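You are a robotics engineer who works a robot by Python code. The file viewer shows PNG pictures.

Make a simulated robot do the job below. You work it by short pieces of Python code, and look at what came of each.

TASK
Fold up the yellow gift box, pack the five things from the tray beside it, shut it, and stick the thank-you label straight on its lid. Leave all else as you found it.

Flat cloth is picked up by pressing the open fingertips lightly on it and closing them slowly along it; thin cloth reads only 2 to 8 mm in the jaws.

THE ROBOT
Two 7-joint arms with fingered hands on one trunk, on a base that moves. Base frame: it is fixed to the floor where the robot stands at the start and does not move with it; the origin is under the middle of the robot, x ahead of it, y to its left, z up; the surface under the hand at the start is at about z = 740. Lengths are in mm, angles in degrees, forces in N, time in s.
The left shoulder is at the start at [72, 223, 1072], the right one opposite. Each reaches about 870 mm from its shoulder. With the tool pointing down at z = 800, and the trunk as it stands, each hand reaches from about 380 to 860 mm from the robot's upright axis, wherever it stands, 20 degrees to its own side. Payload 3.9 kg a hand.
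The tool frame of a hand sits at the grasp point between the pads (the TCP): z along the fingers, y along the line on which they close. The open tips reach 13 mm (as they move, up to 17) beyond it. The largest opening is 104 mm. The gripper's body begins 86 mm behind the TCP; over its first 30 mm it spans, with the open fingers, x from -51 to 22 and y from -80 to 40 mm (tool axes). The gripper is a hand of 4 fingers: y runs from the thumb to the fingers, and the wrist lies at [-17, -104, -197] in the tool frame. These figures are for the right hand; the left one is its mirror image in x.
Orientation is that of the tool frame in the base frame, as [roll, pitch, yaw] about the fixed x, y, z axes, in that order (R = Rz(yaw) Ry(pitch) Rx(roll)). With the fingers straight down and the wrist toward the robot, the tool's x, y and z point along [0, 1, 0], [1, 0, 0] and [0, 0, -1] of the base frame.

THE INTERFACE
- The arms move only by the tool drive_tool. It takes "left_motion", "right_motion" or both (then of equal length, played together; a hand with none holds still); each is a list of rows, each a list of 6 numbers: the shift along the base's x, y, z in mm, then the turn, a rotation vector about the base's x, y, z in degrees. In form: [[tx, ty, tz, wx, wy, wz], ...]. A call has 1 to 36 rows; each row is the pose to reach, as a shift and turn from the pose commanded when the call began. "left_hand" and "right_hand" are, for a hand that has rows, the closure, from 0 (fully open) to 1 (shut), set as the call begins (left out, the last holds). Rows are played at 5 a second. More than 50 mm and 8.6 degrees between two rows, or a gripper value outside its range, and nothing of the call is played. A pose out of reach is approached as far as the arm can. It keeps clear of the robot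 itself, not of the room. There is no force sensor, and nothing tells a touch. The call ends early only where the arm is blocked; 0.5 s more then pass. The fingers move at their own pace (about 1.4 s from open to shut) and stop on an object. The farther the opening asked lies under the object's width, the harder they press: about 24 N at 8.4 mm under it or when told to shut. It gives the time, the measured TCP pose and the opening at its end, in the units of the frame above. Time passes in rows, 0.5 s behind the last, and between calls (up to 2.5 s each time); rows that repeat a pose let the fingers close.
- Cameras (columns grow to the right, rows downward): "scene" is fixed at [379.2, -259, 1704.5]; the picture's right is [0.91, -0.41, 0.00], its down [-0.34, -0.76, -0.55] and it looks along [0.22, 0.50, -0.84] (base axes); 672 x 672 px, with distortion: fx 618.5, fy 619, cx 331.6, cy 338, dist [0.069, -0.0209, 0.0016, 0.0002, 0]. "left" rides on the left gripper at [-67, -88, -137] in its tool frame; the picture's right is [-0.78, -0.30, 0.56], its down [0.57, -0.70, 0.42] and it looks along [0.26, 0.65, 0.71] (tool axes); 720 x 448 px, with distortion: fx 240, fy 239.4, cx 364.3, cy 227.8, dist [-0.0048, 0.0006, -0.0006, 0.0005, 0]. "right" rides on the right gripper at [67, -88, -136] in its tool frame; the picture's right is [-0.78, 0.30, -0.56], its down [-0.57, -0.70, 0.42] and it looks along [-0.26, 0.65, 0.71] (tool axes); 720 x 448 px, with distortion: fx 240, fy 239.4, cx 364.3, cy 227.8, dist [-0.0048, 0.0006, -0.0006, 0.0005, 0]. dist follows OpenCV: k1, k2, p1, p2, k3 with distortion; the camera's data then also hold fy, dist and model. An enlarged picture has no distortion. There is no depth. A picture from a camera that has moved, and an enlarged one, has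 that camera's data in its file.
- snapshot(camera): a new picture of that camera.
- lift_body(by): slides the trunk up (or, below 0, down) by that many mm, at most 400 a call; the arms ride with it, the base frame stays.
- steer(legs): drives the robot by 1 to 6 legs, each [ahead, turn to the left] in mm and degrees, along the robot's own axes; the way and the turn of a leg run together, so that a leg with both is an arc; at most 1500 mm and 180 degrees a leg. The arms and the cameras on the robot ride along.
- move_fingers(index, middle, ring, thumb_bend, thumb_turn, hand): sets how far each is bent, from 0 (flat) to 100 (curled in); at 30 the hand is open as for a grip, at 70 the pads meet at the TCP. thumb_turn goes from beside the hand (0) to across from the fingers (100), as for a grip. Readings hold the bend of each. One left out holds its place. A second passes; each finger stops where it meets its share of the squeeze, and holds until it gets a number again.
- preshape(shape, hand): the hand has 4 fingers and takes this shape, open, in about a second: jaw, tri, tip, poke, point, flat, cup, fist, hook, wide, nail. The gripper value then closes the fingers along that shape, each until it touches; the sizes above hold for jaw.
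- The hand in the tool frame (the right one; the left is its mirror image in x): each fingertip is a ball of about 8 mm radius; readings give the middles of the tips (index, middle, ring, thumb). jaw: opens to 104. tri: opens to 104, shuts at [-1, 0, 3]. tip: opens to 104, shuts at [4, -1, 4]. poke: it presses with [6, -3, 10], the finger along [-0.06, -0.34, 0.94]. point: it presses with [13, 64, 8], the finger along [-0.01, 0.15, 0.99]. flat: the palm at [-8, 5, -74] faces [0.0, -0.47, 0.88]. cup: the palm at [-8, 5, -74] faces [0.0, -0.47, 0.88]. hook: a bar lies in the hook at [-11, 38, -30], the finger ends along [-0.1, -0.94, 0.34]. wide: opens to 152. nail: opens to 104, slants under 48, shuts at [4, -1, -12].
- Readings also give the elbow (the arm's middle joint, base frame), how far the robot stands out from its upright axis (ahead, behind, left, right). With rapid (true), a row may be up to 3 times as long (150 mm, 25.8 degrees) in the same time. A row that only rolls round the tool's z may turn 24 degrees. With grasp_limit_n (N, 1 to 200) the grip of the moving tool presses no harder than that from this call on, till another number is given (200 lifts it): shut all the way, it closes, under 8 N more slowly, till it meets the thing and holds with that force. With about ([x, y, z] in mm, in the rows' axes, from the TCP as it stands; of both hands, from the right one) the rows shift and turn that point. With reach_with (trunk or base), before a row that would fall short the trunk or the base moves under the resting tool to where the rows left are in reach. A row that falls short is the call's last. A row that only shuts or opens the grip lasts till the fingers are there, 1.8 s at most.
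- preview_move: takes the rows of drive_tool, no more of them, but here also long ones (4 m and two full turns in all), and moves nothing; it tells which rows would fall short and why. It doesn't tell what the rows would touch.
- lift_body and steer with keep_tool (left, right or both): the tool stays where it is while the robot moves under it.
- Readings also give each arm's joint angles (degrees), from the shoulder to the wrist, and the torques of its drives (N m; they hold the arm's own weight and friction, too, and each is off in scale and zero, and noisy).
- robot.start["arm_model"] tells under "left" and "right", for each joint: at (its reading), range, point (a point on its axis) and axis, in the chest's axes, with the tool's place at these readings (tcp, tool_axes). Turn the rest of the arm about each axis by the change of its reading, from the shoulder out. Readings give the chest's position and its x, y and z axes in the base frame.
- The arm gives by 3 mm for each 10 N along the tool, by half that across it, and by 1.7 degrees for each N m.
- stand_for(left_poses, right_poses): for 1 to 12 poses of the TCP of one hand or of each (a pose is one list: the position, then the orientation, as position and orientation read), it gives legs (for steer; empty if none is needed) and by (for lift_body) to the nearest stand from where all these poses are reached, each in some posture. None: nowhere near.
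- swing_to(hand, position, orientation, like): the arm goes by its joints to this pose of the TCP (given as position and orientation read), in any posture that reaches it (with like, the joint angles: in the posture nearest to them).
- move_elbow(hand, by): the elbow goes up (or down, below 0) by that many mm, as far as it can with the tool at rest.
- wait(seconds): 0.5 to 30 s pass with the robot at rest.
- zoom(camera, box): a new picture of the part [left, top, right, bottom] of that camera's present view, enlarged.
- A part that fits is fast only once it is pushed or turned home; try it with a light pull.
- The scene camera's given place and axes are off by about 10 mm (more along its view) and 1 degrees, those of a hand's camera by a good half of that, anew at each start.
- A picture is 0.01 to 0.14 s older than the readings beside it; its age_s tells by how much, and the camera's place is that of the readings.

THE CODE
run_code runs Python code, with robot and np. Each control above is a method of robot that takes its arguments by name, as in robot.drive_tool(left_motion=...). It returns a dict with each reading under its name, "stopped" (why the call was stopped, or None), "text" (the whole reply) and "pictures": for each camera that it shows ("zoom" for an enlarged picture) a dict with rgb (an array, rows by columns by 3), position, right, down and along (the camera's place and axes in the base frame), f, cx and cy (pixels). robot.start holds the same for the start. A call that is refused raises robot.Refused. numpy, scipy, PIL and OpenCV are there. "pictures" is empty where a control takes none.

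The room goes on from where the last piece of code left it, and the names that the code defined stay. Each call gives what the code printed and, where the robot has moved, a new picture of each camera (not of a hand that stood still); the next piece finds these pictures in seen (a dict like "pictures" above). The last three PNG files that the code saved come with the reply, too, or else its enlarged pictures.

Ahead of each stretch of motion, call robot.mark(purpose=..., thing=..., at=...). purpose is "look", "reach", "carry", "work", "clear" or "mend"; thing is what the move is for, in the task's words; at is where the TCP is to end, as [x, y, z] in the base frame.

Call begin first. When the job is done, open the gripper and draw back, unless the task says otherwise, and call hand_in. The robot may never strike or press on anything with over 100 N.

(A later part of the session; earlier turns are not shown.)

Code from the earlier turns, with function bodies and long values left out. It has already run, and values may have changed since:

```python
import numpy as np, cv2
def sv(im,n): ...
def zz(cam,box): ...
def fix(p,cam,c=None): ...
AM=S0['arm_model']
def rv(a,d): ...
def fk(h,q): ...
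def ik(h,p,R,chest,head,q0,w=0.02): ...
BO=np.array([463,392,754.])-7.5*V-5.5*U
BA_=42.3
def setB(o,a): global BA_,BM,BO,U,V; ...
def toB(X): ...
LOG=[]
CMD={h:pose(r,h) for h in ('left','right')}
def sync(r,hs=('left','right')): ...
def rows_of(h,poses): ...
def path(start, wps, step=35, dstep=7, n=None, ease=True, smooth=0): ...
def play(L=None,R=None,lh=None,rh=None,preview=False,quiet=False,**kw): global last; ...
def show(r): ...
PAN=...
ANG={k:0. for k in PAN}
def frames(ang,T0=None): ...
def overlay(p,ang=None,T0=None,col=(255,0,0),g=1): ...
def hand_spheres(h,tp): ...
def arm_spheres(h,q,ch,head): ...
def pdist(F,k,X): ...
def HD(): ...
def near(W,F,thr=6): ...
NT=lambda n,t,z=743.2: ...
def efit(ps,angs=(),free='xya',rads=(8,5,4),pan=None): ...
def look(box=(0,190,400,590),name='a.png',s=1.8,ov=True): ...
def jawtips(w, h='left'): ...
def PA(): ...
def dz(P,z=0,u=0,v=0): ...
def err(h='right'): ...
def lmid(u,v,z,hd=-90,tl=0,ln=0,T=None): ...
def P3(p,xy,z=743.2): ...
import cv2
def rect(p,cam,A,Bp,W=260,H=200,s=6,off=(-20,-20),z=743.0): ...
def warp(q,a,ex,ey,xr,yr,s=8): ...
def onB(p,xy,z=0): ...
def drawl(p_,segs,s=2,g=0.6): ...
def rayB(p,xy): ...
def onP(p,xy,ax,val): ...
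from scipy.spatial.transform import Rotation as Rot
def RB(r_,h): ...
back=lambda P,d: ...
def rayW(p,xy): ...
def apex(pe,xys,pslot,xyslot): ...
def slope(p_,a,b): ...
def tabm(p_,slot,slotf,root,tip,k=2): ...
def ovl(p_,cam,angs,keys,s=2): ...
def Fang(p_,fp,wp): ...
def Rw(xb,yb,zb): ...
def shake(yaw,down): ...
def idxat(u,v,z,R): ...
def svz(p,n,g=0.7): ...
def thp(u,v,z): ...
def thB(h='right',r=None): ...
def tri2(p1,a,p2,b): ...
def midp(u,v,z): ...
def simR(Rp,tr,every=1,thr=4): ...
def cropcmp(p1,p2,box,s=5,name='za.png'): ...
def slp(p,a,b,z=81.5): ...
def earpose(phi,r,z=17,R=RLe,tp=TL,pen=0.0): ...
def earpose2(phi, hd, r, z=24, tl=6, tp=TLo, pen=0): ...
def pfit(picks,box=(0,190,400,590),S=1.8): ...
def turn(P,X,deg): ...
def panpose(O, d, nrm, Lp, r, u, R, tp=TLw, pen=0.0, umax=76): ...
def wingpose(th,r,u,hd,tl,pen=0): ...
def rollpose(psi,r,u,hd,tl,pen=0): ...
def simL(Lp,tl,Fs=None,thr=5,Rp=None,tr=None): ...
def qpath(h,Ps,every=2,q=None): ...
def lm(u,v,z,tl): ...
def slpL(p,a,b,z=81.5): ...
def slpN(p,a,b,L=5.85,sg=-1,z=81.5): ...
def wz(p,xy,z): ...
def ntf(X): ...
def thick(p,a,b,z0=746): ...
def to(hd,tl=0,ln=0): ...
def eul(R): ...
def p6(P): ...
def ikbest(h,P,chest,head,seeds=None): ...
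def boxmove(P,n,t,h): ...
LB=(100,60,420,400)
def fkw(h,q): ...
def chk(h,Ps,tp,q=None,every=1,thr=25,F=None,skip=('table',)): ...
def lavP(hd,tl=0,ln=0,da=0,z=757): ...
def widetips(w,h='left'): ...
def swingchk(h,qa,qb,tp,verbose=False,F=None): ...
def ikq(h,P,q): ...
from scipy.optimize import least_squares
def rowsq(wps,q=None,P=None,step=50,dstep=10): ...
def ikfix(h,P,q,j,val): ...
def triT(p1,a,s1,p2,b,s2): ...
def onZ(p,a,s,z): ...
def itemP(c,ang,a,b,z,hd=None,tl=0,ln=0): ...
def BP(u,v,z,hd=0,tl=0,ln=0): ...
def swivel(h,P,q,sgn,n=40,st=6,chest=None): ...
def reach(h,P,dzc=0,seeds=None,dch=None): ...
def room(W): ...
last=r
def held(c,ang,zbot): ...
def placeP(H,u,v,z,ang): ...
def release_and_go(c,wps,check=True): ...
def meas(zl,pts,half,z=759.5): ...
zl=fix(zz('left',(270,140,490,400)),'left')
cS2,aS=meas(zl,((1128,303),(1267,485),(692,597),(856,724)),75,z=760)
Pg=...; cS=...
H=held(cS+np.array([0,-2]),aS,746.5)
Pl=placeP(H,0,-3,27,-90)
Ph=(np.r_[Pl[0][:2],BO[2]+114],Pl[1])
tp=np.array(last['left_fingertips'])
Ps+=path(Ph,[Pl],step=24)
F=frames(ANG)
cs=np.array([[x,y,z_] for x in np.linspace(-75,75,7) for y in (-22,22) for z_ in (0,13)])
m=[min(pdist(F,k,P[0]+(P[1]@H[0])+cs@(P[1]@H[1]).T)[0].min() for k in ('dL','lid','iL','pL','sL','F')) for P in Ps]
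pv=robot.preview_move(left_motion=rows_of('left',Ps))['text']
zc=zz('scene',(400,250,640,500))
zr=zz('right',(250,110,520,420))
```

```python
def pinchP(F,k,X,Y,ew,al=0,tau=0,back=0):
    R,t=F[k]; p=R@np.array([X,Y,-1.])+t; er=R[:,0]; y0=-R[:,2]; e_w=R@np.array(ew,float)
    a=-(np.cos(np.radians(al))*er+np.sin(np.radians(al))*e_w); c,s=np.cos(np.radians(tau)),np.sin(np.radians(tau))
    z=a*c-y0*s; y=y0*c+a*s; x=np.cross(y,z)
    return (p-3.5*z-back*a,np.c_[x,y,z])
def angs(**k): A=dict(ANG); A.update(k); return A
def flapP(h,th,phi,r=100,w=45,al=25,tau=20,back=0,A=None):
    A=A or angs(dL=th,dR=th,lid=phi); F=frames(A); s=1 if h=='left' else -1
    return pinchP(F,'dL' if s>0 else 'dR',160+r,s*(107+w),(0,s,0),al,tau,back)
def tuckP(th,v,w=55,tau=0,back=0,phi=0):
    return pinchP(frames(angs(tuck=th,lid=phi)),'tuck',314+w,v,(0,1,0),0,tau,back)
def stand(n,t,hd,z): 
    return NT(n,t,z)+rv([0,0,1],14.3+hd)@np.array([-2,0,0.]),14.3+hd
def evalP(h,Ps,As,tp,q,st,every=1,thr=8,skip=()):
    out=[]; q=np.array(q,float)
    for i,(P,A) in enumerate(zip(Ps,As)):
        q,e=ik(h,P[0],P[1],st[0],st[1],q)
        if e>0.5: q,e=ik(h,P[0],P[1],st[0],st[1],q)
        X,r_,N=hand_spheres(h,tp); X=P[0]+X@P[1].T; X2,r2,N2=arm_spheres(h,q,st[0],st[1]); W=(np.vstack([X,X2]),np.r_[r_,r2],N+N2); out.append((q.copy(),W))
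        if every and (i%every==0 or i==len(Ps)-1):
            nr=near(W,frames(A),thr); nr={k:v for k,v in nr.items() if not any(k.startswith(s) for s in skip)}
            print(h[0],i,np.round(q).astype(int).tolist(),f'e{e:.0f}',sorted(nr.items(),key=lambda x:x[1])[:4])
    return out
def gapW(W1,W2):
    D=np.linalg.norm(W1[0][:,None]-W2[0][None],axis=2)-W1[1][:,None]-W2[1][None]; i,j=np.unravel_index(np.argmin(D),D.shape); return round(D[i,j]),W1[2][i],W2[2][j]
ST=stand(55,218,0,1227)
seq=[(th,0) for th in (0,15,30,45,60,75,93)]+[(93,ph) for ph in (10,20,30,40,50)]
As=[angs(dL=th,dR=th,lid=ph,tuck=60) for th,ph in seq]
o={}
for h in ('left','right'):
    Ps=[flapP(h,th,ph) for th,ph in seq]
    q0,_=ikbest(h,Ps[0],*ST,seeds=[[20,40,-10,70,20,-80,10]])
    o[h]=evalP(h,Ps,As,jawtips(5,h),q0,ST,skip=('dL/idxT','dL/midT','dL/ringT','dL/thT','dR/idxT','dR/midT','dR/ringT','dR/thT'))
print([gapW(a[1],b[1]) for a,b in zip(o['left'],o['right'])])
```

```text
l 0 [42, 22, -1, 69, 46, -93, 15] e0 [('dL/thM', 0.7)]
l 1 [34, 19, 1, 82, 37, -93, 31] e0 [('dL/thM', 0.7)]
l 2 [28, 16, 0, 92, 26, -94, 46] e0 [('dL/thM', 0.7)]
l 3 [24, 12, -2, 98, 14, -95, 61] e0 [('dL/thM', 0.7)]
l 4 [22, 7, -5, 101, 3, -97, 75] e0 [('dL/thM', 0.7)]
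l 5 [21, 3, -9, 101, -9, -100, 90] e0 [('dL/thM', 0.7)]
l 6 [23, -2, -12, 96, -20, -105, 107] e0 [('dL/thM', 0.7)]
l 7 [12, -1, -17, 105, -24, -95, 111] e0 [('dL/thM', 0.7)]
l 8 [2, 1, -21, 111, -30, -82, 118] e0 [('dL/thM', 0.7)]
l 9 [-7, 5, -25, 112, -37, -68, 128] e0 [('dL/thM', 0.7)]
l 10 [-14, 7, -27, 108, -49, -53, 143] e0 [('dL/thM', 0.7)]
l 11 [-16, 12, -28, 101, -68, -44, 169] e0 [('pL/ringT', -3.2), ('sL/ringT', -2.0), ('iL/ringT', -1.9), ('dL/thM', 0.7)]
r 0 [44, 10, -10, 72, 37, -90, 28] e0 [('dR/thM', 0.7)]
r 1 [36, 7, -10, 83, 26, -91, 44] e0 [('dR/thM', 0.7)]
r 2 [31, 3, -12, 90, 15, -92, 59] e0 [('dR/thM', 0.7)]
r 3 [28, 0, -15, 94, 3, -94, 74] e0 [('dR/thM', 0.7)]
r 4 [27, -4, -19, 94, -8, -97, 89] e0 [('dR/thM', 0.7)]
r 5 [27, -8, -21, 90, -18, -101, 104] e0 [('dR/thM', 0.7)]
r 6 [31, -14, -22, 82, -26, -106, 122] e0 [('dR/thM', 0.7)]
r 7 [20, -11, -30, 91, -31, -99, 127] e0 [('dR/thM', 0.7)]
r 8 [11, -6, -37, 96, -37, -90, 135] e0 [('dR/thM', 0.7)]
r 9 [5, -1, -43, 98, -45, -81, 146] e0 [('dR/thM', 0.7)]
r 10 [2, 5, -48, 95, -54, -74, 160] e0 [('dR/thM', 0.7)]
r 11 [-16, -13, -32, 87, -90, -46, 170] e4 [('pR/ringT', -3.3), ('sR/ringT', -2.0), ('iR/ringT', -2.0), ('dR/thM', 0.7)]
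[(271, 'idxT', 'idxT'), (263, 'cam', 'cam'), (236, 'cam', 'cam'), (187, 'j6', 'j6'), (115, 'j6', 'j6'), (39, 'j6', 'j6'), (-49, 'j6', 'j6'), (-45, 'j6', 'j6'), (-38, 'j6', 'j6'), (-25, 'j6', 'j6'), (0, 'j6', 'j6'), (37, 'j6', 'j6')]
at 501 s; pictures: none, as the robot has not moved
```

```python
def fseq(h,seq,r=116,w=40,al=25,t0=12,t1=32): return [flapP(h,th,ph,r=r,w=w,al=al,tau=t0+(t1-t0)*min(th/80,1)) for th,ph in seq]
def ikfix2(h,P,q,j,val,st):
    q=np.array(q,float); C=rv([0,0,1],st[1]); pc=C.T@(P[0]-st[0]); Rc=C.T@P[1]
    def f(x):
        a,b,_,_=fk(h,x); return np.r_[a-pc,300*Rot.from_matrix(b@Rc.T).as_rotvec(),5*(x[j]-val)]
    rg=np.array(AM[h]['range']); s=least_squares(f,np.clip(q,rg[:,0]+3,rg[:,1]-3),bounds=(rg[:,0]+2,rg[:,1]-2)); return s.x,np.linalg.norm(s.fun)
for zc_ in (1227,1150):
  for q2 in (25,50):
    ST=stand(55,218,0,zc_); o={}; print('chest',zc_,'q2',q2)
    for h in ('left','right'):
        Ps=fseq(h,seq)
        q0,_=ikfix2(h,Ps[0],[35,30,-10,70,40,-90,20],1,q2,ST)
        o[h]=evalP(h,Ps,As,jawtips(5,h),q0,ST,every=0)
        print(' ',h[0],[np.round(o[h][i][0]).astype(int).tolist() for i in (0,6,9,11)])
    print('  ',[gapW(a[1],b[1])[0] for a,b in zip(o['left'],o['right'])])
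Ps=fseq('left',seq); evalP('left',Ps,As,jawtips(5,'left'),o['left'][0][0],ST,every=1,thr=12,skip=('dL/idxT','dL/midT','dL/ringT','dL/thT'));
```

```text
chest 1227 q2 25
  l [[36, 25, -4, 81, 46, -88, 21], [24, 4, -8, 101, -3, -105, 107], [-10, 5, -20, 119, -20, -63, 116], [-26, -8, -15, 109, -43, -18, 124]]
  r [[41, 25, -27, 85, 48, -78, 43], [33, 4, -30, 94, 4, -106, 132], [10, 17, -49, 110, -26, -79, 151], [-9, 10, -44, 98, -67, -49, 170]]
   [263, 244, 225, 210, 169, 124, 44, 48, 54, 65, 81, 90]
chest 1227 q2 50
  l [[41, 50, -32, 84, 73, -69, 33], [31, 41, -33, 109, 34, -97, 138], [3, 46, -39, 122, -9, -67, 155], [-17, 26, -29, 108, -56, -36, 170]]
  r [[63, 50, -67, 89, 76, -52, 58], [60, 40, -66, 103, 49, -90, 166], [26, 33, -64, 113, -12, -84, 170], [-9, 10, -44, 98, -67, -49, 170]]
   [263, 244, 225, 212, 204, 170, 94, 102, 107, 114, 126, 131]
chest 1150 q2 25
  l [[41, 25, 0, 84, 46, -98, 24], [35, -10, 5, 101, -20, -113, 92], [-4, -13, -13, 126, -25, -74, 96], [-26, -14, -17, 123, -29, -31, 102]]
  r [[46, 25, -22, 88, 49, -87, 45], [38, -16, -12, 92, -19, -113, 113], [4, -4, -38, 114, -35, -82, 127], [-7, 10, -45, 110, -58, -57, 156]]
   [263, 244, 225, 212, 170, 126, 30, 32, 35, 41, 52, 71]
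chest 1150 q2 50
  l [[44, 50, -25, 87, 73, -79, 35], [37, 42, -28, 112, 40, -107, 138], [8, 49, -34, 132, 0, -77, 151], [-9, 44, -37, 122, -41, -52, 170]]
  r [[63, 50, -55, 92, 76, -64, 57], [62, 39, -57, 106, 53, -99, 164], [36, 37, -63, 122, -2, -94, 170], [9, 26, -58, 112, -47, -72, 170]]
   [263, 244, 225, 212, 204, 167, 91, 101, 105, 110, 119, 131]
l 0 [44, 50, -25, 87, 73, -79, 35] e0 [('dL/thM', 5.0), ('dL/idxM', 11.2)]
l 1 [41, 51, -25, 94, 67, -81, 53] e0 [('dL/thM', 3.9), ('dL/idxM', 11.6)]
l 2 [39, 52, -24, 100, 61, -84, 70] e0 [('dL/thM', 2.8)]
l 3 [37, 51, -24, 105, 56, -89, 87] e0 [('dL/thM', 1.8)]
l 4 [36, 49, -25, 108, 52, -94, 103] e0 [('dL/thM', 0.9)]
l 5 [35, 46, -25, 111, 47, -99, 119] e0 [('dL/thM', -0.0)]
l 6 [37, 42, -28, 112, 40, -107, 138] e0 [('dL/thM', -0.3), ('tuck/thB', 7.1), ('tuck/thM', 10.3)]
l 7 [27, 45, -29, 122, 30, -99, 142] e0 [('dL/thM', -0.3), ('tuck/thB', 7.1), ('tuck/thM', 10.3)]
l 8 [18, 47, -31, 129, 16, -89, 146] e0 [('dL/thM', -0.3), ('tuck/thB', 7.1), ('tuck/thM', 10.3)]
l 9 [8, 49, -34, 132, 0, -77, 151] e0 [('dL/thM', -0.3), ('tuck/thB', 7.1), ('tuck/thM', 10.3)]
l 10 [-1, 49, -37, 129, -19, -65, 160] e0 [('dL/thM', -0.3), ('tuck/thB', 7.1), ('tuck/thM', 10.3)]
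l 11 [-9, 44, -37, 122, -41, -52, 170] e0 [('dL/thM', -0.3), ('tuck/thB', 7.1), ('tuck/thM', 10.3), ('pL/ringT', 10.4)]
at 501 s; pictures: none, as the robot has not moved
```

```python
ST=stand(56,231,0,1227)
ths=list(range(0,111,10))
for h,v in (('left',30),('right',-30)):
    Ps=[tuckP(th,v,tau=-12+42*min(th/100,1)) for th in ths]; At=[angs(tuck=th) for th in ths]
    for q2 in (20,45):
        q0,_=ikfix2(h,Ps[0],[35,30,-10,90,10,-100,20],1,q2,ST); print(h,q2)
        evalP(h,Ps,At,jawtips(5,h),q0,ST,every=3,thr=8,skip=('tuck/idxT','tuck/midT','tuck/ringT','tuck/thT'))
print('label')
for zc_ in (1227,1100):
  ST2=stand(56,231,0,zc_)
  for tl in (50,60):
    for P in ((NT(592,-100,817),to(-1.4,tl)),(BP(-38,-28,106)[0],to(0,tl))):
        for s in ([10,30,-10,90,20,-40,10],[10,30,-10,90,-20,40,10]):
            q,e=ikbest('right',P,*ST2,seeds=[s]); print(zc_,tl,np.round(q).astype(int).tolist(),round(e,1),end=' | ')
        print()
```

```text
left 20
l 0 [40, 20, -28, 100, 10, -88, 41] e0 [('tuck/idxM', 6.2)]
l 3 [26, 24, -34, 113, -9, -74, 48] e0 []
l 6 [13, 26, -39, 114, -36, -55, 64] e0 [('tuck/thM', 4.2)]
l 9 [7, 30, -41, 103, -74, -45, 100] e0 [('tuck/thM', 0.0)]
l 11 [13, 33, -48, 89, -98, -57, 128] e0 [('tuck/thM', -1.2)]
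left 45
l 0 [54, 45, -52, 105, 31, -78, 64] e0 [('tuck/idxM', 6.2)]
l 3 [43, 49, -55, 117, 4, -72, 76] e0 []
l 6 [33, 50, -61, 116, -28, -66, 90] e0 [('tuck/thM', 4.2)]
l 9 [29, 48, -67, 105, -59, -66, 111] e0 [('tuck/thM', 0.0)]
l 11 [30, 43, -72, 90, -79, -74, 128] e0 [('tuck/thM', -1.2)]
right 20
r 0 [58, 20, -51, 90, 19, -86, 63] e0 [('tuck/idxM', 6.2)]
r 3 [50, 25, -59, 102, -3, -82, 74] e0 []
r 6 [44, 28, -69, 103, -29, -78, 88] e0 [('tuck/thM', 4.2)]
r 9 [42, 28, -78, 93, -53, -78, 106] e0 [('tuck/thM', 0.0)]
r 11 [43, 24, -84, 78, -69, -84, 122] e0 [('tuck/thM', -1.2)]
right 45
r 0 [96, 39, -97, 97, 51, -63, 94] e0 [('tuck/idxM', 6.2)]
r 3 [92, 41, -102, 108, 23, -72, 113] e0 []
r 6 [87, 37, -110, 109, -1, -85, 126] e0 [('tuck/thM', 4.2)]
r 9 [82, 28, -119, 99, -17, -98, 135] e0 [('tuck/thM', 0.0)]
r 11 [76, 19, -125, 83, -26, -108, 141] e0 [('tuck/thM', -1.2)]
label
1227 50 [-20, 10, -3, 101, 13, 6, -4] 0.0 | 1227 50 [-20, 6, 0, 96, -13, 10, 20] 0.0 | 
1227 50 [12, 17, -65, 85, -75, -64, 105] 0.0 | 1227 50 [-28, -21, -33, 105, 74, 16, -103] 0.1 | 
1227 60 [-19, 12, -6, 94, 17, 23, -5] 0.0 | 1227 60 [-18, 3, 2, 89, -9, 26, 13] 0.0 | 
1227 60 [-25, -21, -35, 93, 32, 27, -61] 0.0 | 1227 60 [-25, -21, -35, 93, 32, 27, -61] 0.0 | 
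1100 50 [-22, 11, 0, 122, 7, -13, 4] 0.0 | 1100 50 [-23, 16, -2, 118, -14, -9, 29] 0.0 | 
1100 50 [7, 12, -56, 105, -70, -60, 79] 0.0 | 1100 50 [-12, -5, -44, 104, -86, -40, 73] 0.0 | 
1100 60 [-23, 10, -1, 118, 11, 2, -1] 0.0 | 1100 60 [-23, 7, 0, 113, -15, 7, 24] 0.0 | 
1100 60 [13, 19, -62, 101, -78, -65, 94] 0.0 | 1100 60 [-3, 7, -48, 100, -94, -48, 93] 0.0 |
at 501 s; pictures: none, as the robot has not moved
```

```python
Pl=CMD['left']
Pu=BP(-8,0,128,0,4)
robot.mark(purpose='clear',thing='straws',at=[round(float(x),1) for x in Pu[0]])
r=play(L=[Pl],lh=0.62,quiet=True); print('open',r['left_width'])
r=play(L=[dz(Pl,6)]+path(dz(Pl,6),[Pu],step=30),quiet=True); print(err('left'))
robot.mark(purpose='reach',thing='stand for the lid of the gift box',at=[round(float(x),1) for x in tuckP(0,30)[0]])
r=robot.steer(legs=[[-135,11]]); last=r; LOG.append(r); sync(r); show(r)
print(ntf(np.r_[r['robot x, y, heading'][:2],0]),HD()-14.3)
z=look(box=LB)
```

```text
open 56.3
(array([0.86, 0.92, 1.  ]), np.float64(0.31622772989363657))
t=505.5 stopped=None base=[-7.0, 227.2, 14.2] chest=[-7.7, 224.9, 1225.3]
 left B[-167.9    92.88  128.2 ] w=56.7 bend=[48.0, 47.0, 48.0, 49.0, 100.0] q=[1, 57, -54, 140, -10, -82, 82] elbow=[-27.3, 690.4, 1052.7]
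 right B[ -90.22 -328.67  256.7 ] w=0.0 bend=[71.0, 71.0, 71.0, 74.0, 100.0] q=[-17, 68, 6, 140, 63, -47, 6] elbow=[152.1, -242.9, 1117.7]
   left err [0. 0. 0.] [0. 0. 0.] tips [[-130.3, 89.4, 126.8], [-134.0, 111.1, 126.4], [-137.8, 132.5, 130.7], [-204.9, 86.2, 123.3]]
   right err [0. 0. 0.] [0. 0. 0.] tips [[-90.1, -321.1, 252.8], [-81.0, -334.6, 254.2], [-70.3, -351.4, 257.8], [-90.2, -331.1, 255.8]]
[ 49.34 221.89] -0.16509060133641817
at 506 s; pictures: scene, right, left, a.png
```

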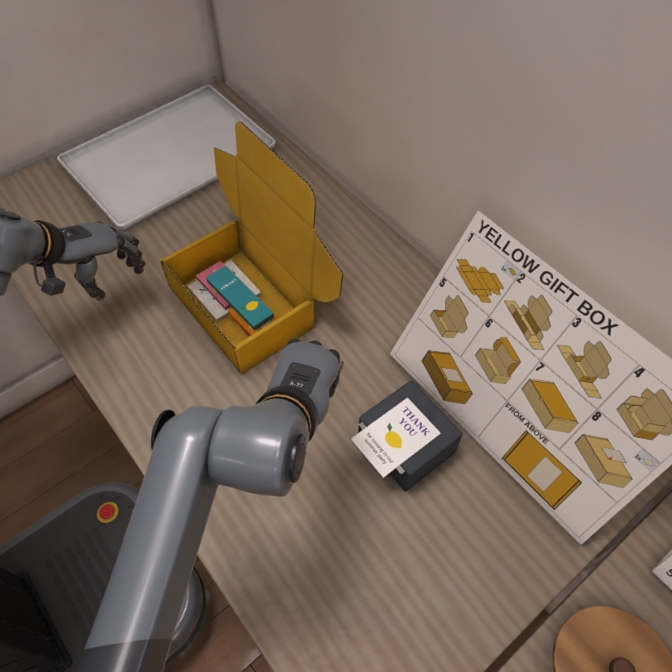

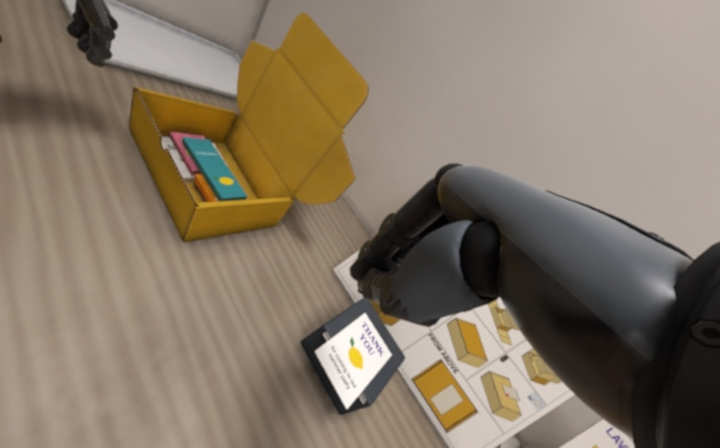

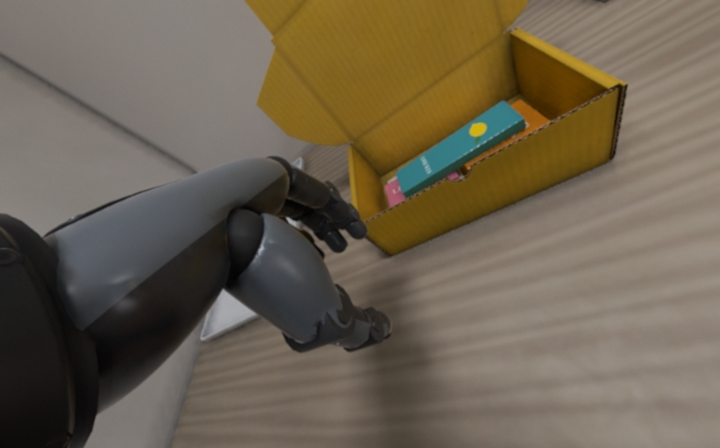

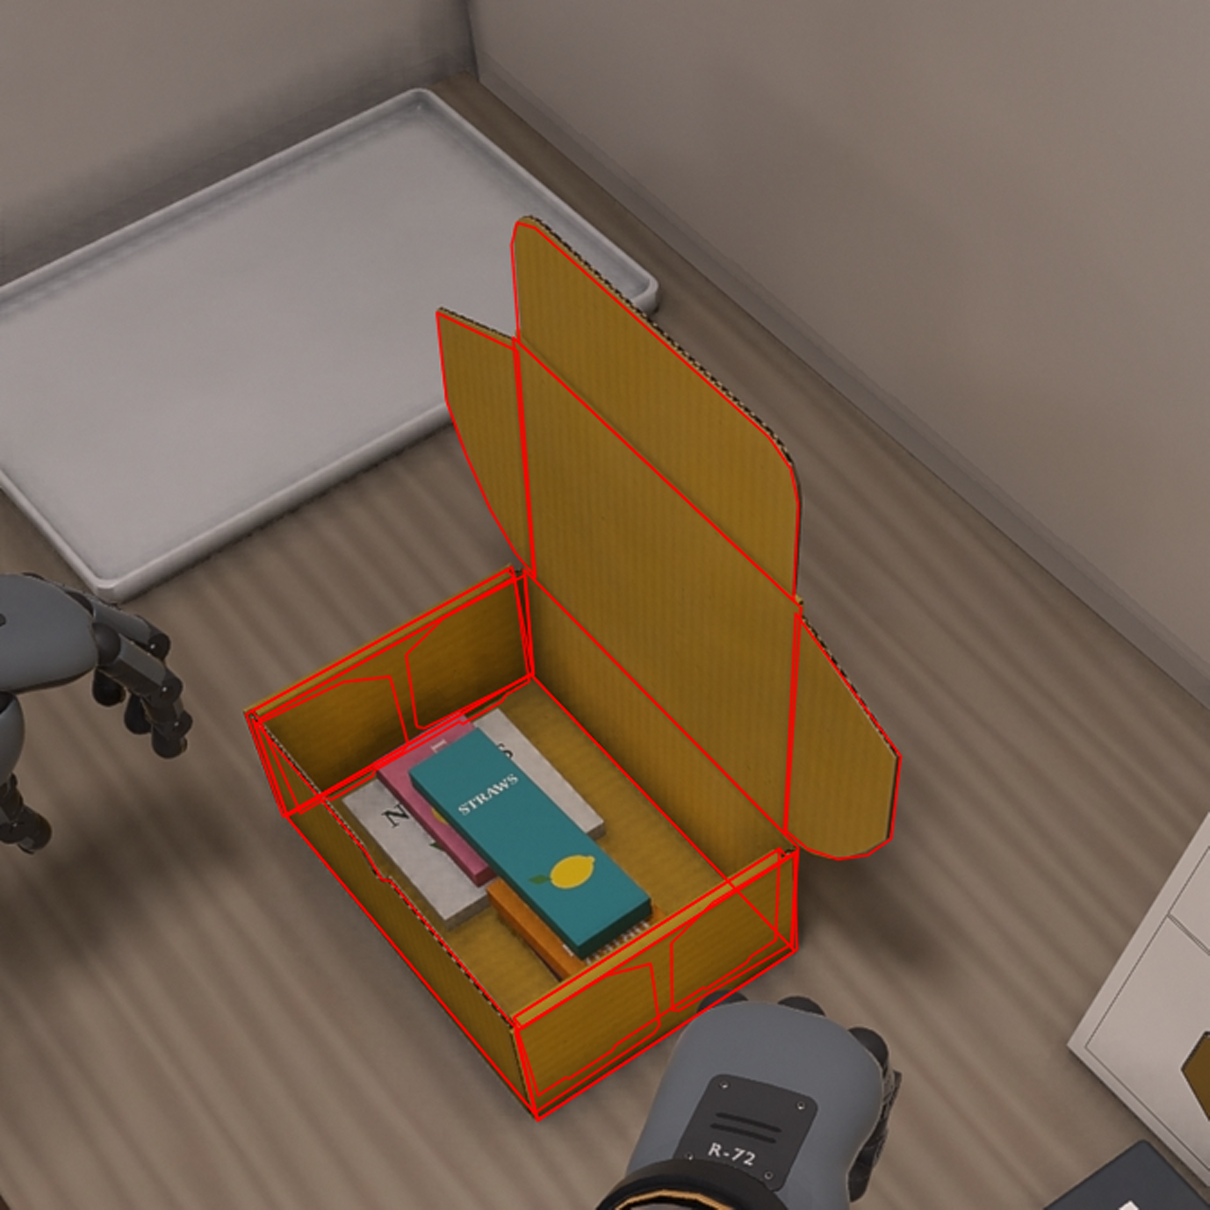

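```python
pr=fix(zz('right',(120,0,380,250)),'right'); pl=fix(zz('left',(230,0,640,260)),'left'); ps=fix(zz('scene',LB),'scene')
ANG0=dict(ANG); BO0=BO.copy(); BA0=BA_
efit([ps,pr,pl],angs=('K','lid','tuck','dL','dR','F'),rads=(6,4,3))
sv(cv2.resize(overlay(pr),None,fx=2.2,fy=2.2,interpolation=cv2.INTER_CUBIC),'a.png'); sv(cv2.resize(overlay(pl),None,fx=2.2,fy=2.2,interpolation=cv2.INTER_CUBIC),'b.png')
```

```text
n,t [613.2 297.3] head -0.2 zrp [0. 0. 0.] {'K': 85.4, 'lid': -0.4, 'tuck': 1.0, 'dL': 0.8, 'dR': 2.3, 'F': 89.8} med res 0.79 {'base': 73, 'F': 82, 'K': 24, 'tuck': 54, 'eLF': 17, 'eLB': 4, 'eRB': 15, 'dL': 45, 'dR': 31, 'sL': 55, 'pL': 32, 'iL': 11, 'sR': 44, 'pR': 19, 'iR': 8, 'eRF': 5}
at 506 s; pictures: a.png, b.png
```

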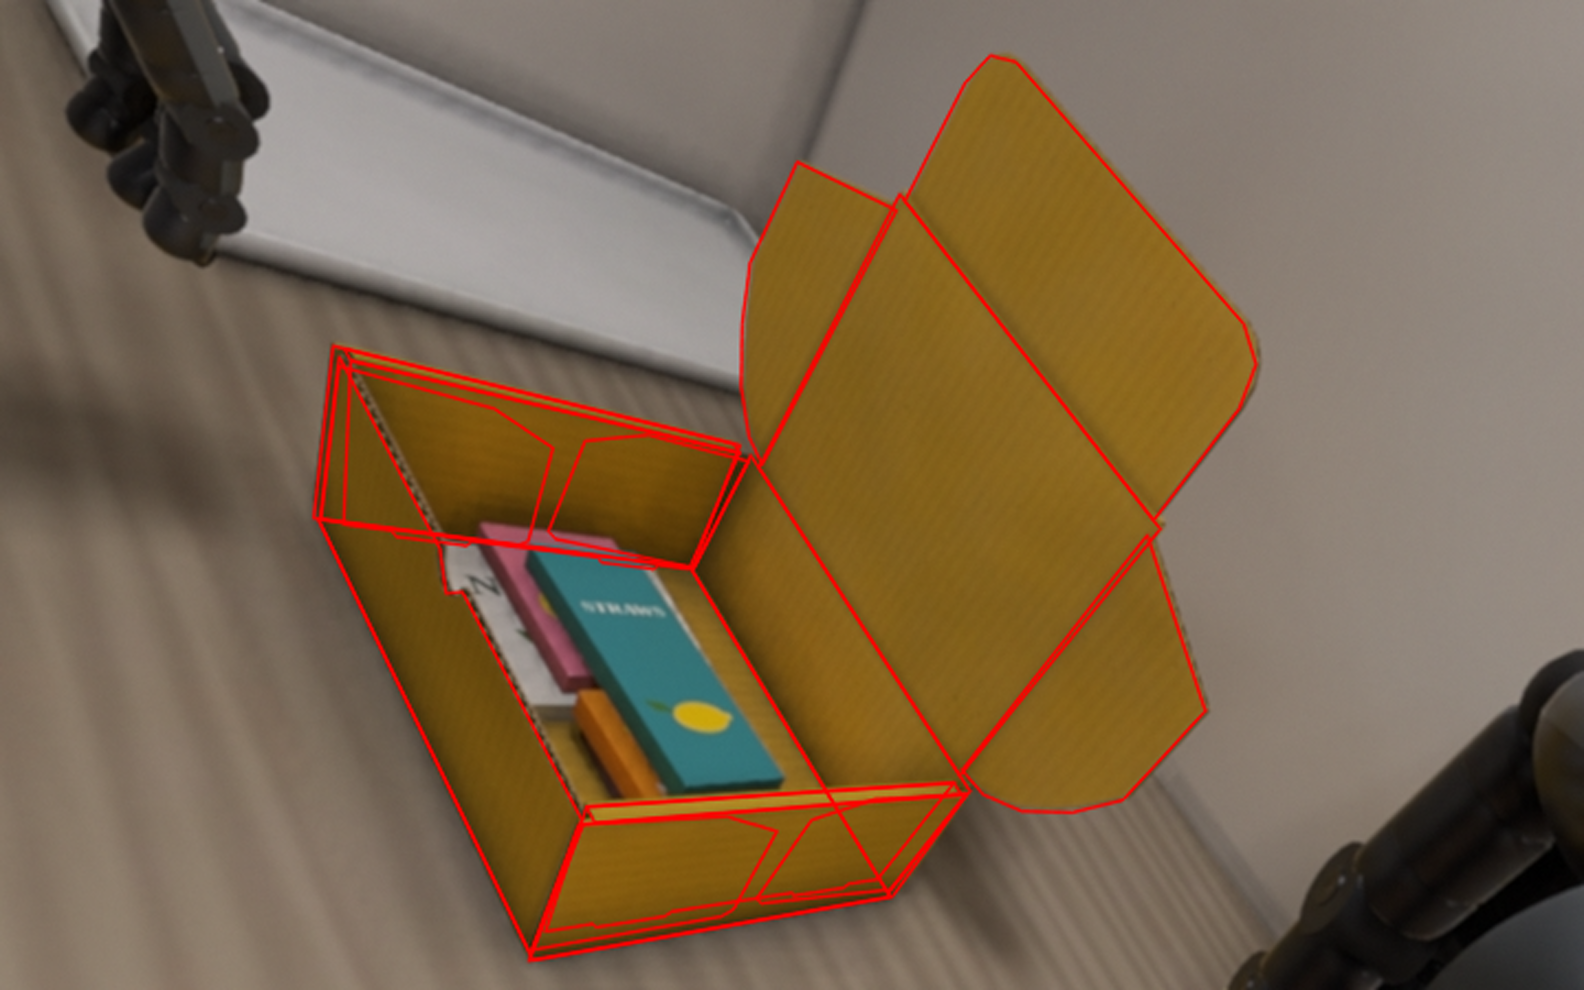

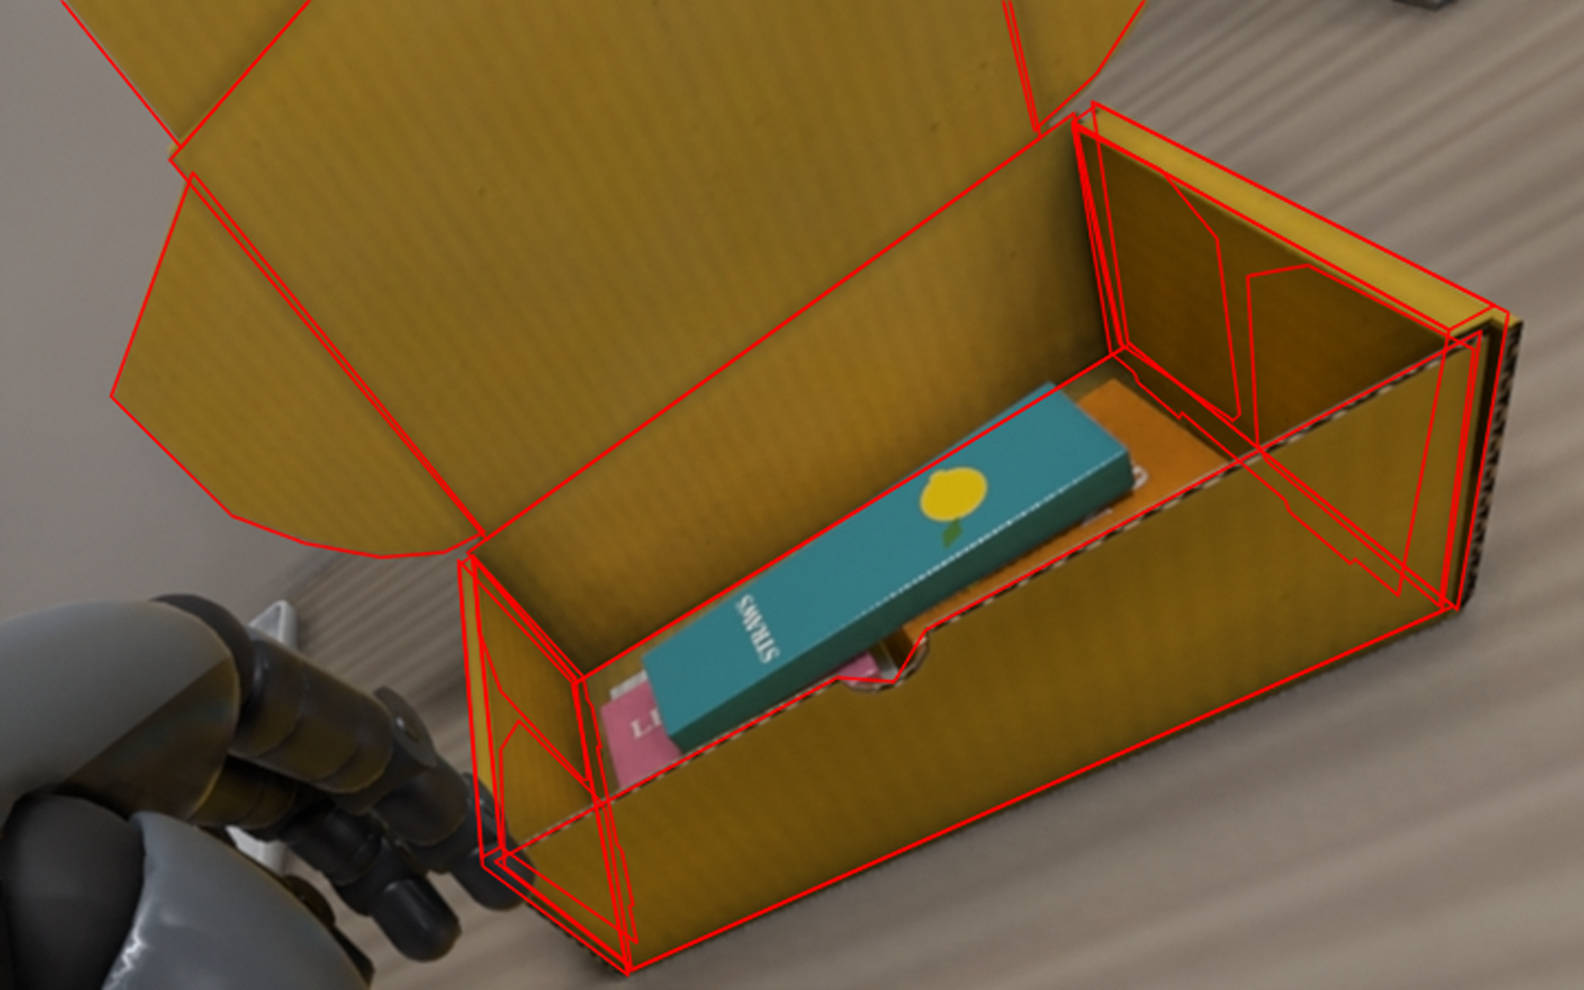

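```python
setB(NT(613.2,296.7),14.3-0.1); ANG.update(K=85.4,lid=-0.2,tuck=0.5,dL=0.5,dR=1.5,F=89.8)
tauT=lambda th:-12+40*min(th/100,1)
Pt=tuckP(0.5,5,tau=tauT(0),phi=-0.2); Pta=tuckP(0.5,5,tau=tauT(0),phi=-0.2,back=44)
print(toB(Pt[0]),toB(Pta[0]))
Ps=path(CMD['left'],[(BP(-30,35,318)[0],Pta[1]),dz(Pta,4,u=-20),Pta,Pt],step=38,smooth=0.5)
chk('left',Ps,jawtips(48),every=1,thr=20)
pv=robot.preview_move(left_motion=rows_of('left',Ps))['text']; print(pv[:100])
```

```text
[103.03   5.   292.44] [106.33   5.   336.31]
0 [3, 57, -52, 141, -7, -84, 81] e0 wallL 195(elbow) wallB 463(midP) low 125(thT) []
1 [7, 56, -51, 142, -3, -86, 78] e0 wallL 199(elbow) wallB 446(midP) low 149(thT) []
2 [12, 55, -48, 142, 3, -89, 75] e0 wallL 205(elbow) wallB 424(midP) low 178(thT) []
3 [18, 53, -45, 141, 9, -91, 72] e0 wallL 213(elbow) wallB 403(midP) low 207(thT) []
4 [24, 51, -43, 139, 14, -93, 69] e0 wallL 222(elbow) wallB 381(midP) low 236(thT) []
5 [29, 49, -41, 137, 19, -95, 66] e0 wallL 233(elbow) wallB 360(midP) low 266(thT) []
6 [35, 47, -39, 134, 24, -96, 64] e0 wallL 244(elbow) wallB 337(midP) low 287(elbow) []
7 [40, 45, -39, 127, 26, -95, 62] e0 wallL 259(elbow) wallB 306(midP) low 297(elbow) []
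8 [45, 42, -40, 119, 27, -93, 60] e0 wallL 276(elbow) wallB 270(midP) low 306(elbow) []
9 [50, 39, -41, 111, 28, -90, 58] e0 wallL 295(elbow) wallB 234(midP) low 318(elbow) [('tuck/midT', 15.4), ('tuck/idxT', 15.9), ('tuck/ringT', 19.4)]
10 [53, 37, -42, 103, 28, -86, 56] e0 wallL 309(elbow) wallB 203(midP) low 316(thT) []
11 [51, 36, -44, 102, 26, -83, 57] e0 wallL 308(elbow) wallB 199(midP) low 291(thT) []
12 [50, 36, -44, 102, 25, -82, 57] e0 wallL 307(elbow) wallB 200(midP) low 276(thT) []
every row is in reach
left fingertips at the last pose, as now bent (base frame): [[659.0, 468.0, 10
at 506 s; pictures: scene
```

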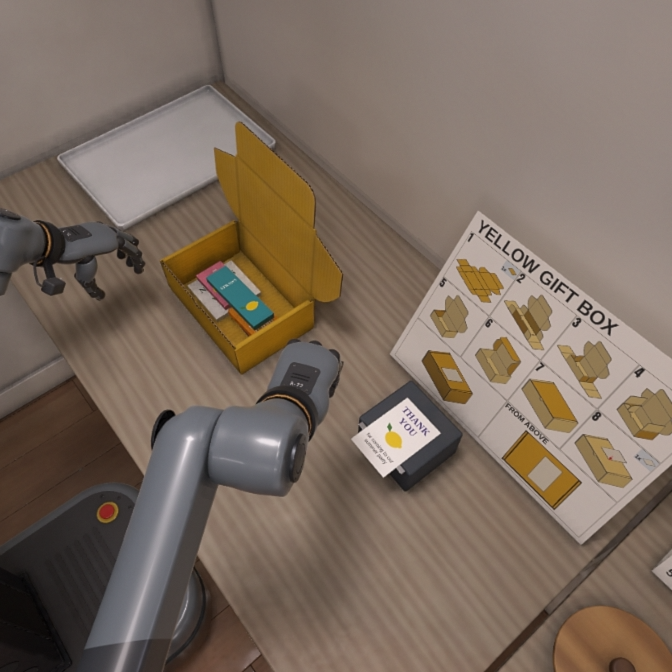

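```python
robot.mark(purpose='reach',thing='tuck flap of the gift box',at=[round(float(x),1) for x in Pt[0]])
r=play(L=Ps,lh=0.76)
e=err('left')
if np.abs(e[0]).max()<3:
    r=play(L=[Pt],lh=1.0,grasp_limit_n=12); print(r['left_fingertips'])
def view3(bs=(150,70,400,320),br=(120,0,380,250),ov=True,s=1.8):
    ps=fix(zz('scene',bs),'scene'); pr=fix(zz('right',br),'right')
    sv(cv2.resize(overlay(ps) if ov else ps['rgb'],None,fx=s,fy=s,interpolation=cv2.INTER_CUBIC),'a.png'); sv(cv2.resize(overlay(pr) if ov else pr['rgb'],None,fx=2.2,fy=2.2,interpolation=cv2.INTER_CUBIC),'b.png'); return ps,pr
ps,pr=view3(LB)
```

```text
t=508.7 stopped=None base=[-7.0, 227.2, 14.3] chest=[-6.3, 223.9, 1226.7]
 left B[104.68   2.02 292.7 ] w=37.1 bend=[56.0, 56.0, 56.0, 56.0, 100.0] q=[50, 36, -44, 101, 24, -82, 57] elbow=[216.3, 633.5, 1095.6]
 right B[ -88.92 -330.14  257.1 ] w=0.0 bend=[71.0, 71.0, 71.0, 74.0, 100.0] q=[-17, 68, 5, 140, 62, -47, 6] elbow=[151.9, -241.6, 1118.6]
   left err [ 1.64 -2.98  0.26] [ 0.1  0.2 -0.2] tips [[131.1, -6.5, 292.2], [131.7, 13.6, 293.0], [130.2, 33.6, 296.0], [77.9, 2.1, 285.9]]
   right err [0.92 0.39 0.4 ] [0.03 0.14 0.1 ] tips [[-88.9, -322.6, 253.2], [-79.7, -336.1, 254.6], [-68.9, -352.8, 258.1], [-88.9, -332.5, 256.2]]
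t=510.6 stopped=None base=[-7.0, 227.2, 14.3] chest=[-6.5, 223.9, 1226.7]
 left B[105.34   4.22 292.3 ] w=0.0 bend=[70.0, 70.0, 70.0, 69.0, 100.0] q=[50, 36, -44, 101, 24, -82, 57] elbow=[216.3, 633.5, 1095.6]
 right B[ -89.11 -330.09  257.1 ] w=0.0 bend=[71.0, 71.0, 71.0, 74.0, 100.0] q=[-17, 68, 5, 140, 62, -47, 6] elbow=[150.1, -242.3, 1118.9]
   left err [ 2.3  -0.78 -0.14] [ 0.1  0.2 -0.2] tips [[110.1, -3.3, 289.3], [112.1, 15.3, 289.7], [112.7, 34.3, 293.4], [94.3, 4.7, 288.0]]
   right err [0.73 0.43 0.4 ] [0.03 0.14 0.1 ] tips [[-89.0, -322.6, 253.2], [-79.8, -336.0, 254.6], [-69.1, -352.8, 258.1], [-89.1, -332.5, 256.2]]
[[-7.5, 4.4, 3.6], [11.1, 6.3, 3.5], [30.1, 7.3, -0.1], [0.4, -11.5, 2.8]]
at 511 s; pictures: scene, left, a.png, b.png
```

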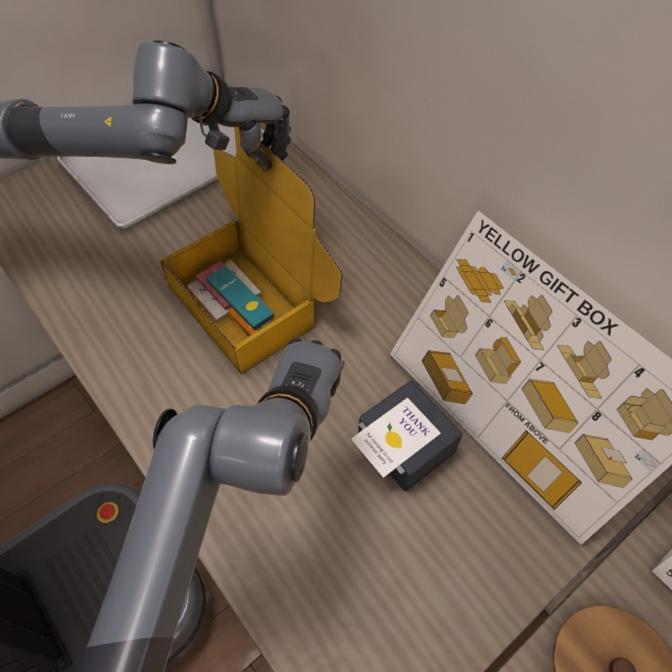

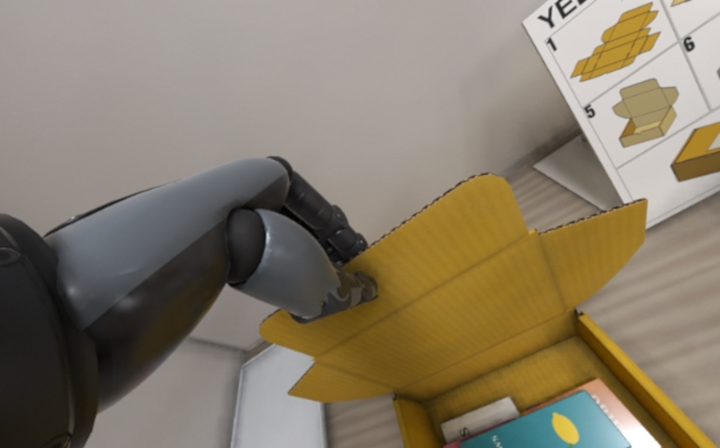

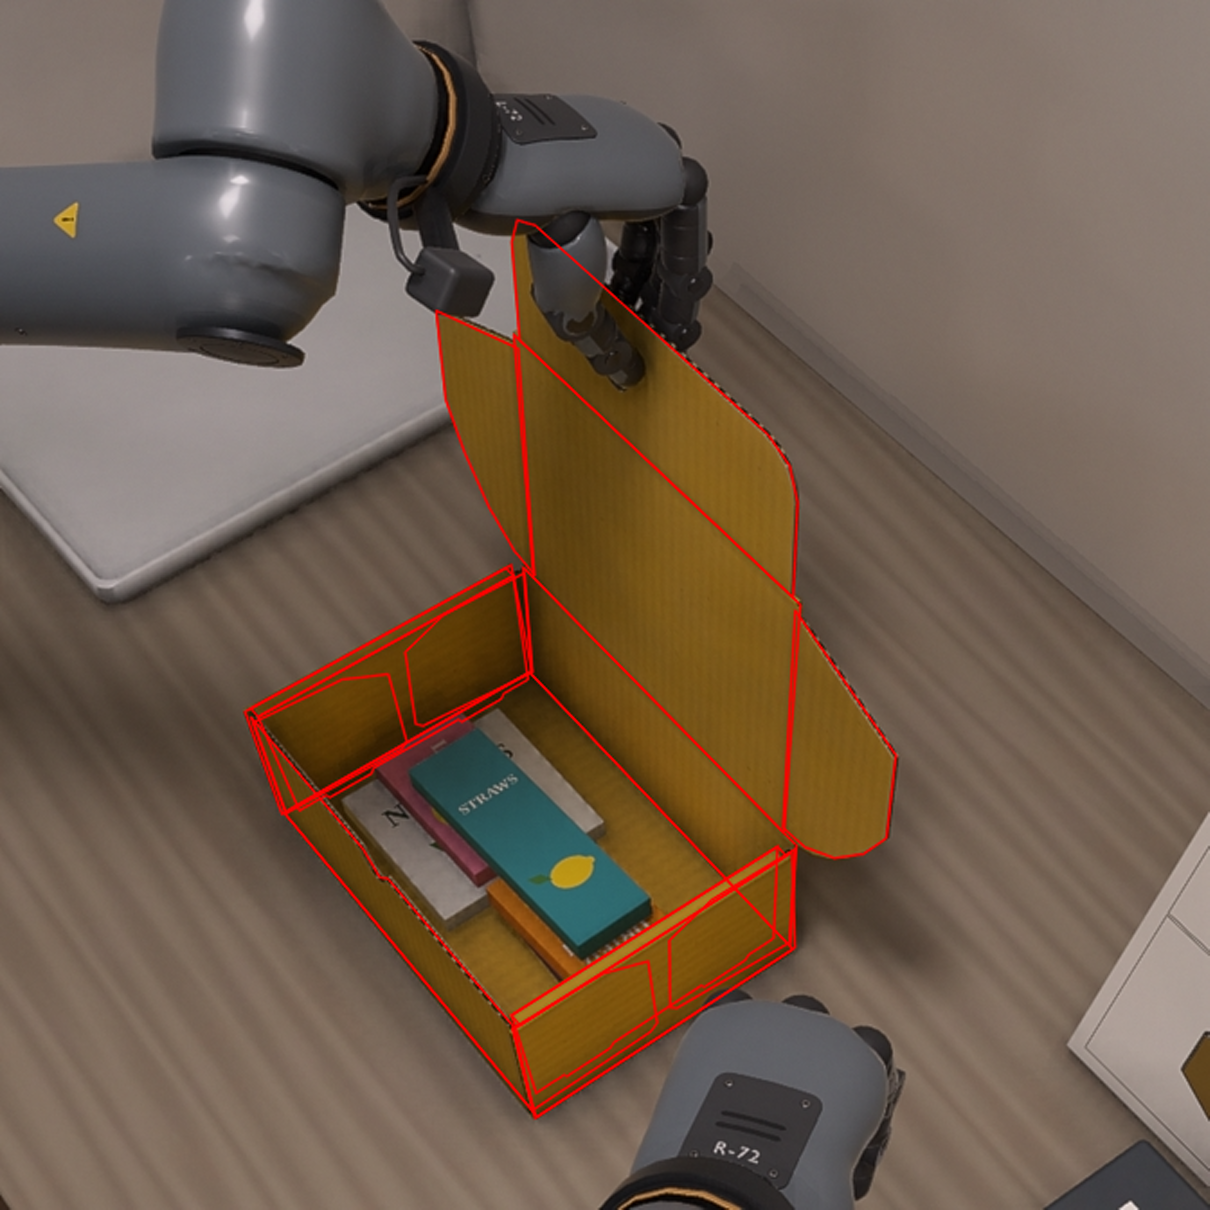

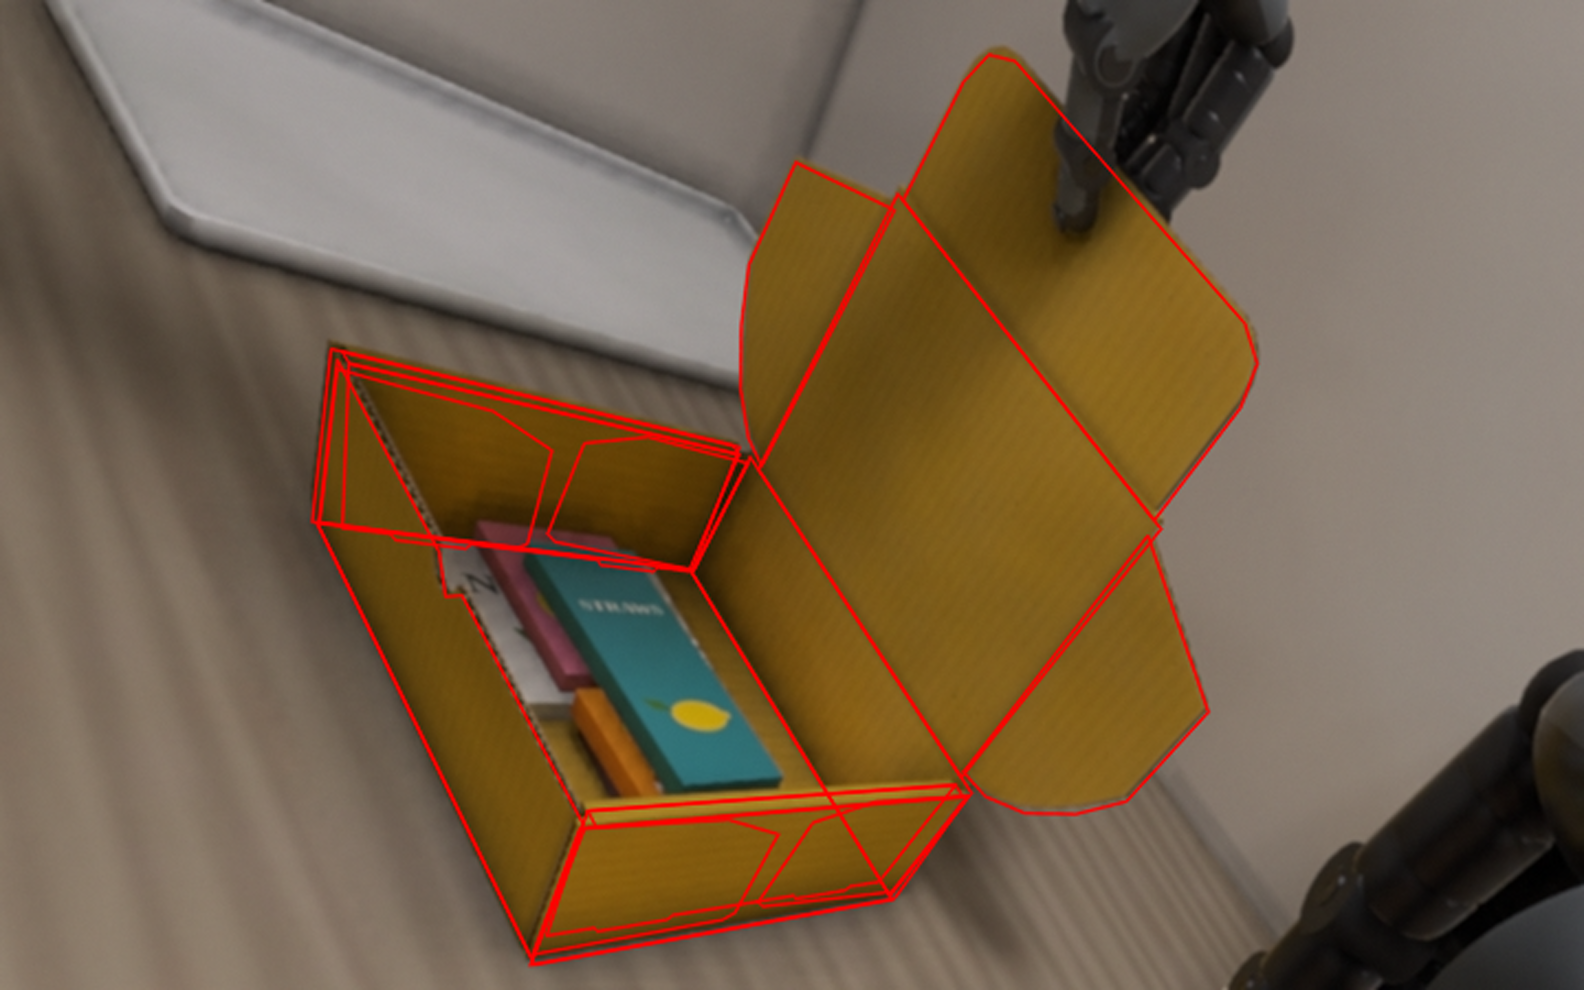

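```python
tauT=lambda th:float(np.interp(th,[0,20,45,102],[-12,-20,-8,28]))
robot.mark(purpose='work',thing='fold the tuck flap of the gift box',at=[round(float(x),1) for x in tuckP(102,5,tau=28)[0]])
Ps=[tuckP(th,5,tau=tauT(th),phi=-0.2) for th in (3,7,12,17.5,24,32,40,45)]
Ps=[dz(P,0,u=-1) for P in Ps]
chk('left',Ps,jawtips(5),every=3,thr=0)
r=play(L=Ps); print(r['left_fingertips'])
ANG['tuck']=45; ps,pr=view3(LB)
```

```text
0 [47, 37, -45, 104, 20, -80, 59] e0 wallL 302(elbow) wallB 215(midP) low 281(thT) [('tuck/ringT', -2.7), ('tuck/idxT', -1.7), ('tuck/midT', -1.6)]
3 [36, 40, -50, 112, -9, -69, 71] e0 wallL 276(elbow) wallB 243(midM) low 268(elbow) [('tuck/midM', -6.8), ('tuck/midT', -6.8), ('tuck/ringM', -2.9), ('tuck/ringT', -2.9)]
6 [28, 42, -53, 112, -33, -62, 84] e0 wallL 265(elbow) wallB 268(midM) low 231(elbow) []
7 [27, 42, -54, 111, -38, -61, 87] e0 wallL 263(elbow) wallB 273(midM) low 224(elbow) []
t=512.8 stopped=None base=[-7.0, 227.2, 14.3] chest=[-8.0, 223.7, 1226.2]
 left B[ 58.79   3.72 286.5 ] w=0.0 bend=[70.0, 70.0, 69.0, 70.0, 100.0] q=[28, 42, -54, 112, -38, -62, 87] elbow=[117.0, 656.3, 1035.3]
 right B[ -89.48 -329.9   256.7 ] w=0.0 bend=[71.0, 71.0, 71.0, 74.0, 100.0] q=[-17, 68, 6, 140, 63, -47, 6] elbow=[153.4, -242.1, 1117.1]
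   left err [-1.24 -1.28  7.31] [ 0.2 -0.4 -0.2] tips [[66.3, -3.8, 289.7], [67.4, 14.6, 289.8], [65.5, 34.3, 292.8], [56.0, 3.9, 278.2]]
   right err [0.37 0.63 0.  ] [0. 0. 0.] tips [[-89.4, -322.4, 252.8], [-80.2, -335.8, 254.2], [-69.5, -352.6, 257.8], [-89.5, -332.3, 255.8]]
[[-7.5, 7.4, 3.5], [10.9, 8.1, 4.3], [30.6, 9.0, 0.9], [0.1, -8.1, 3.4]]
at 513 s; pictures: scene, left, a.png, b.png
```

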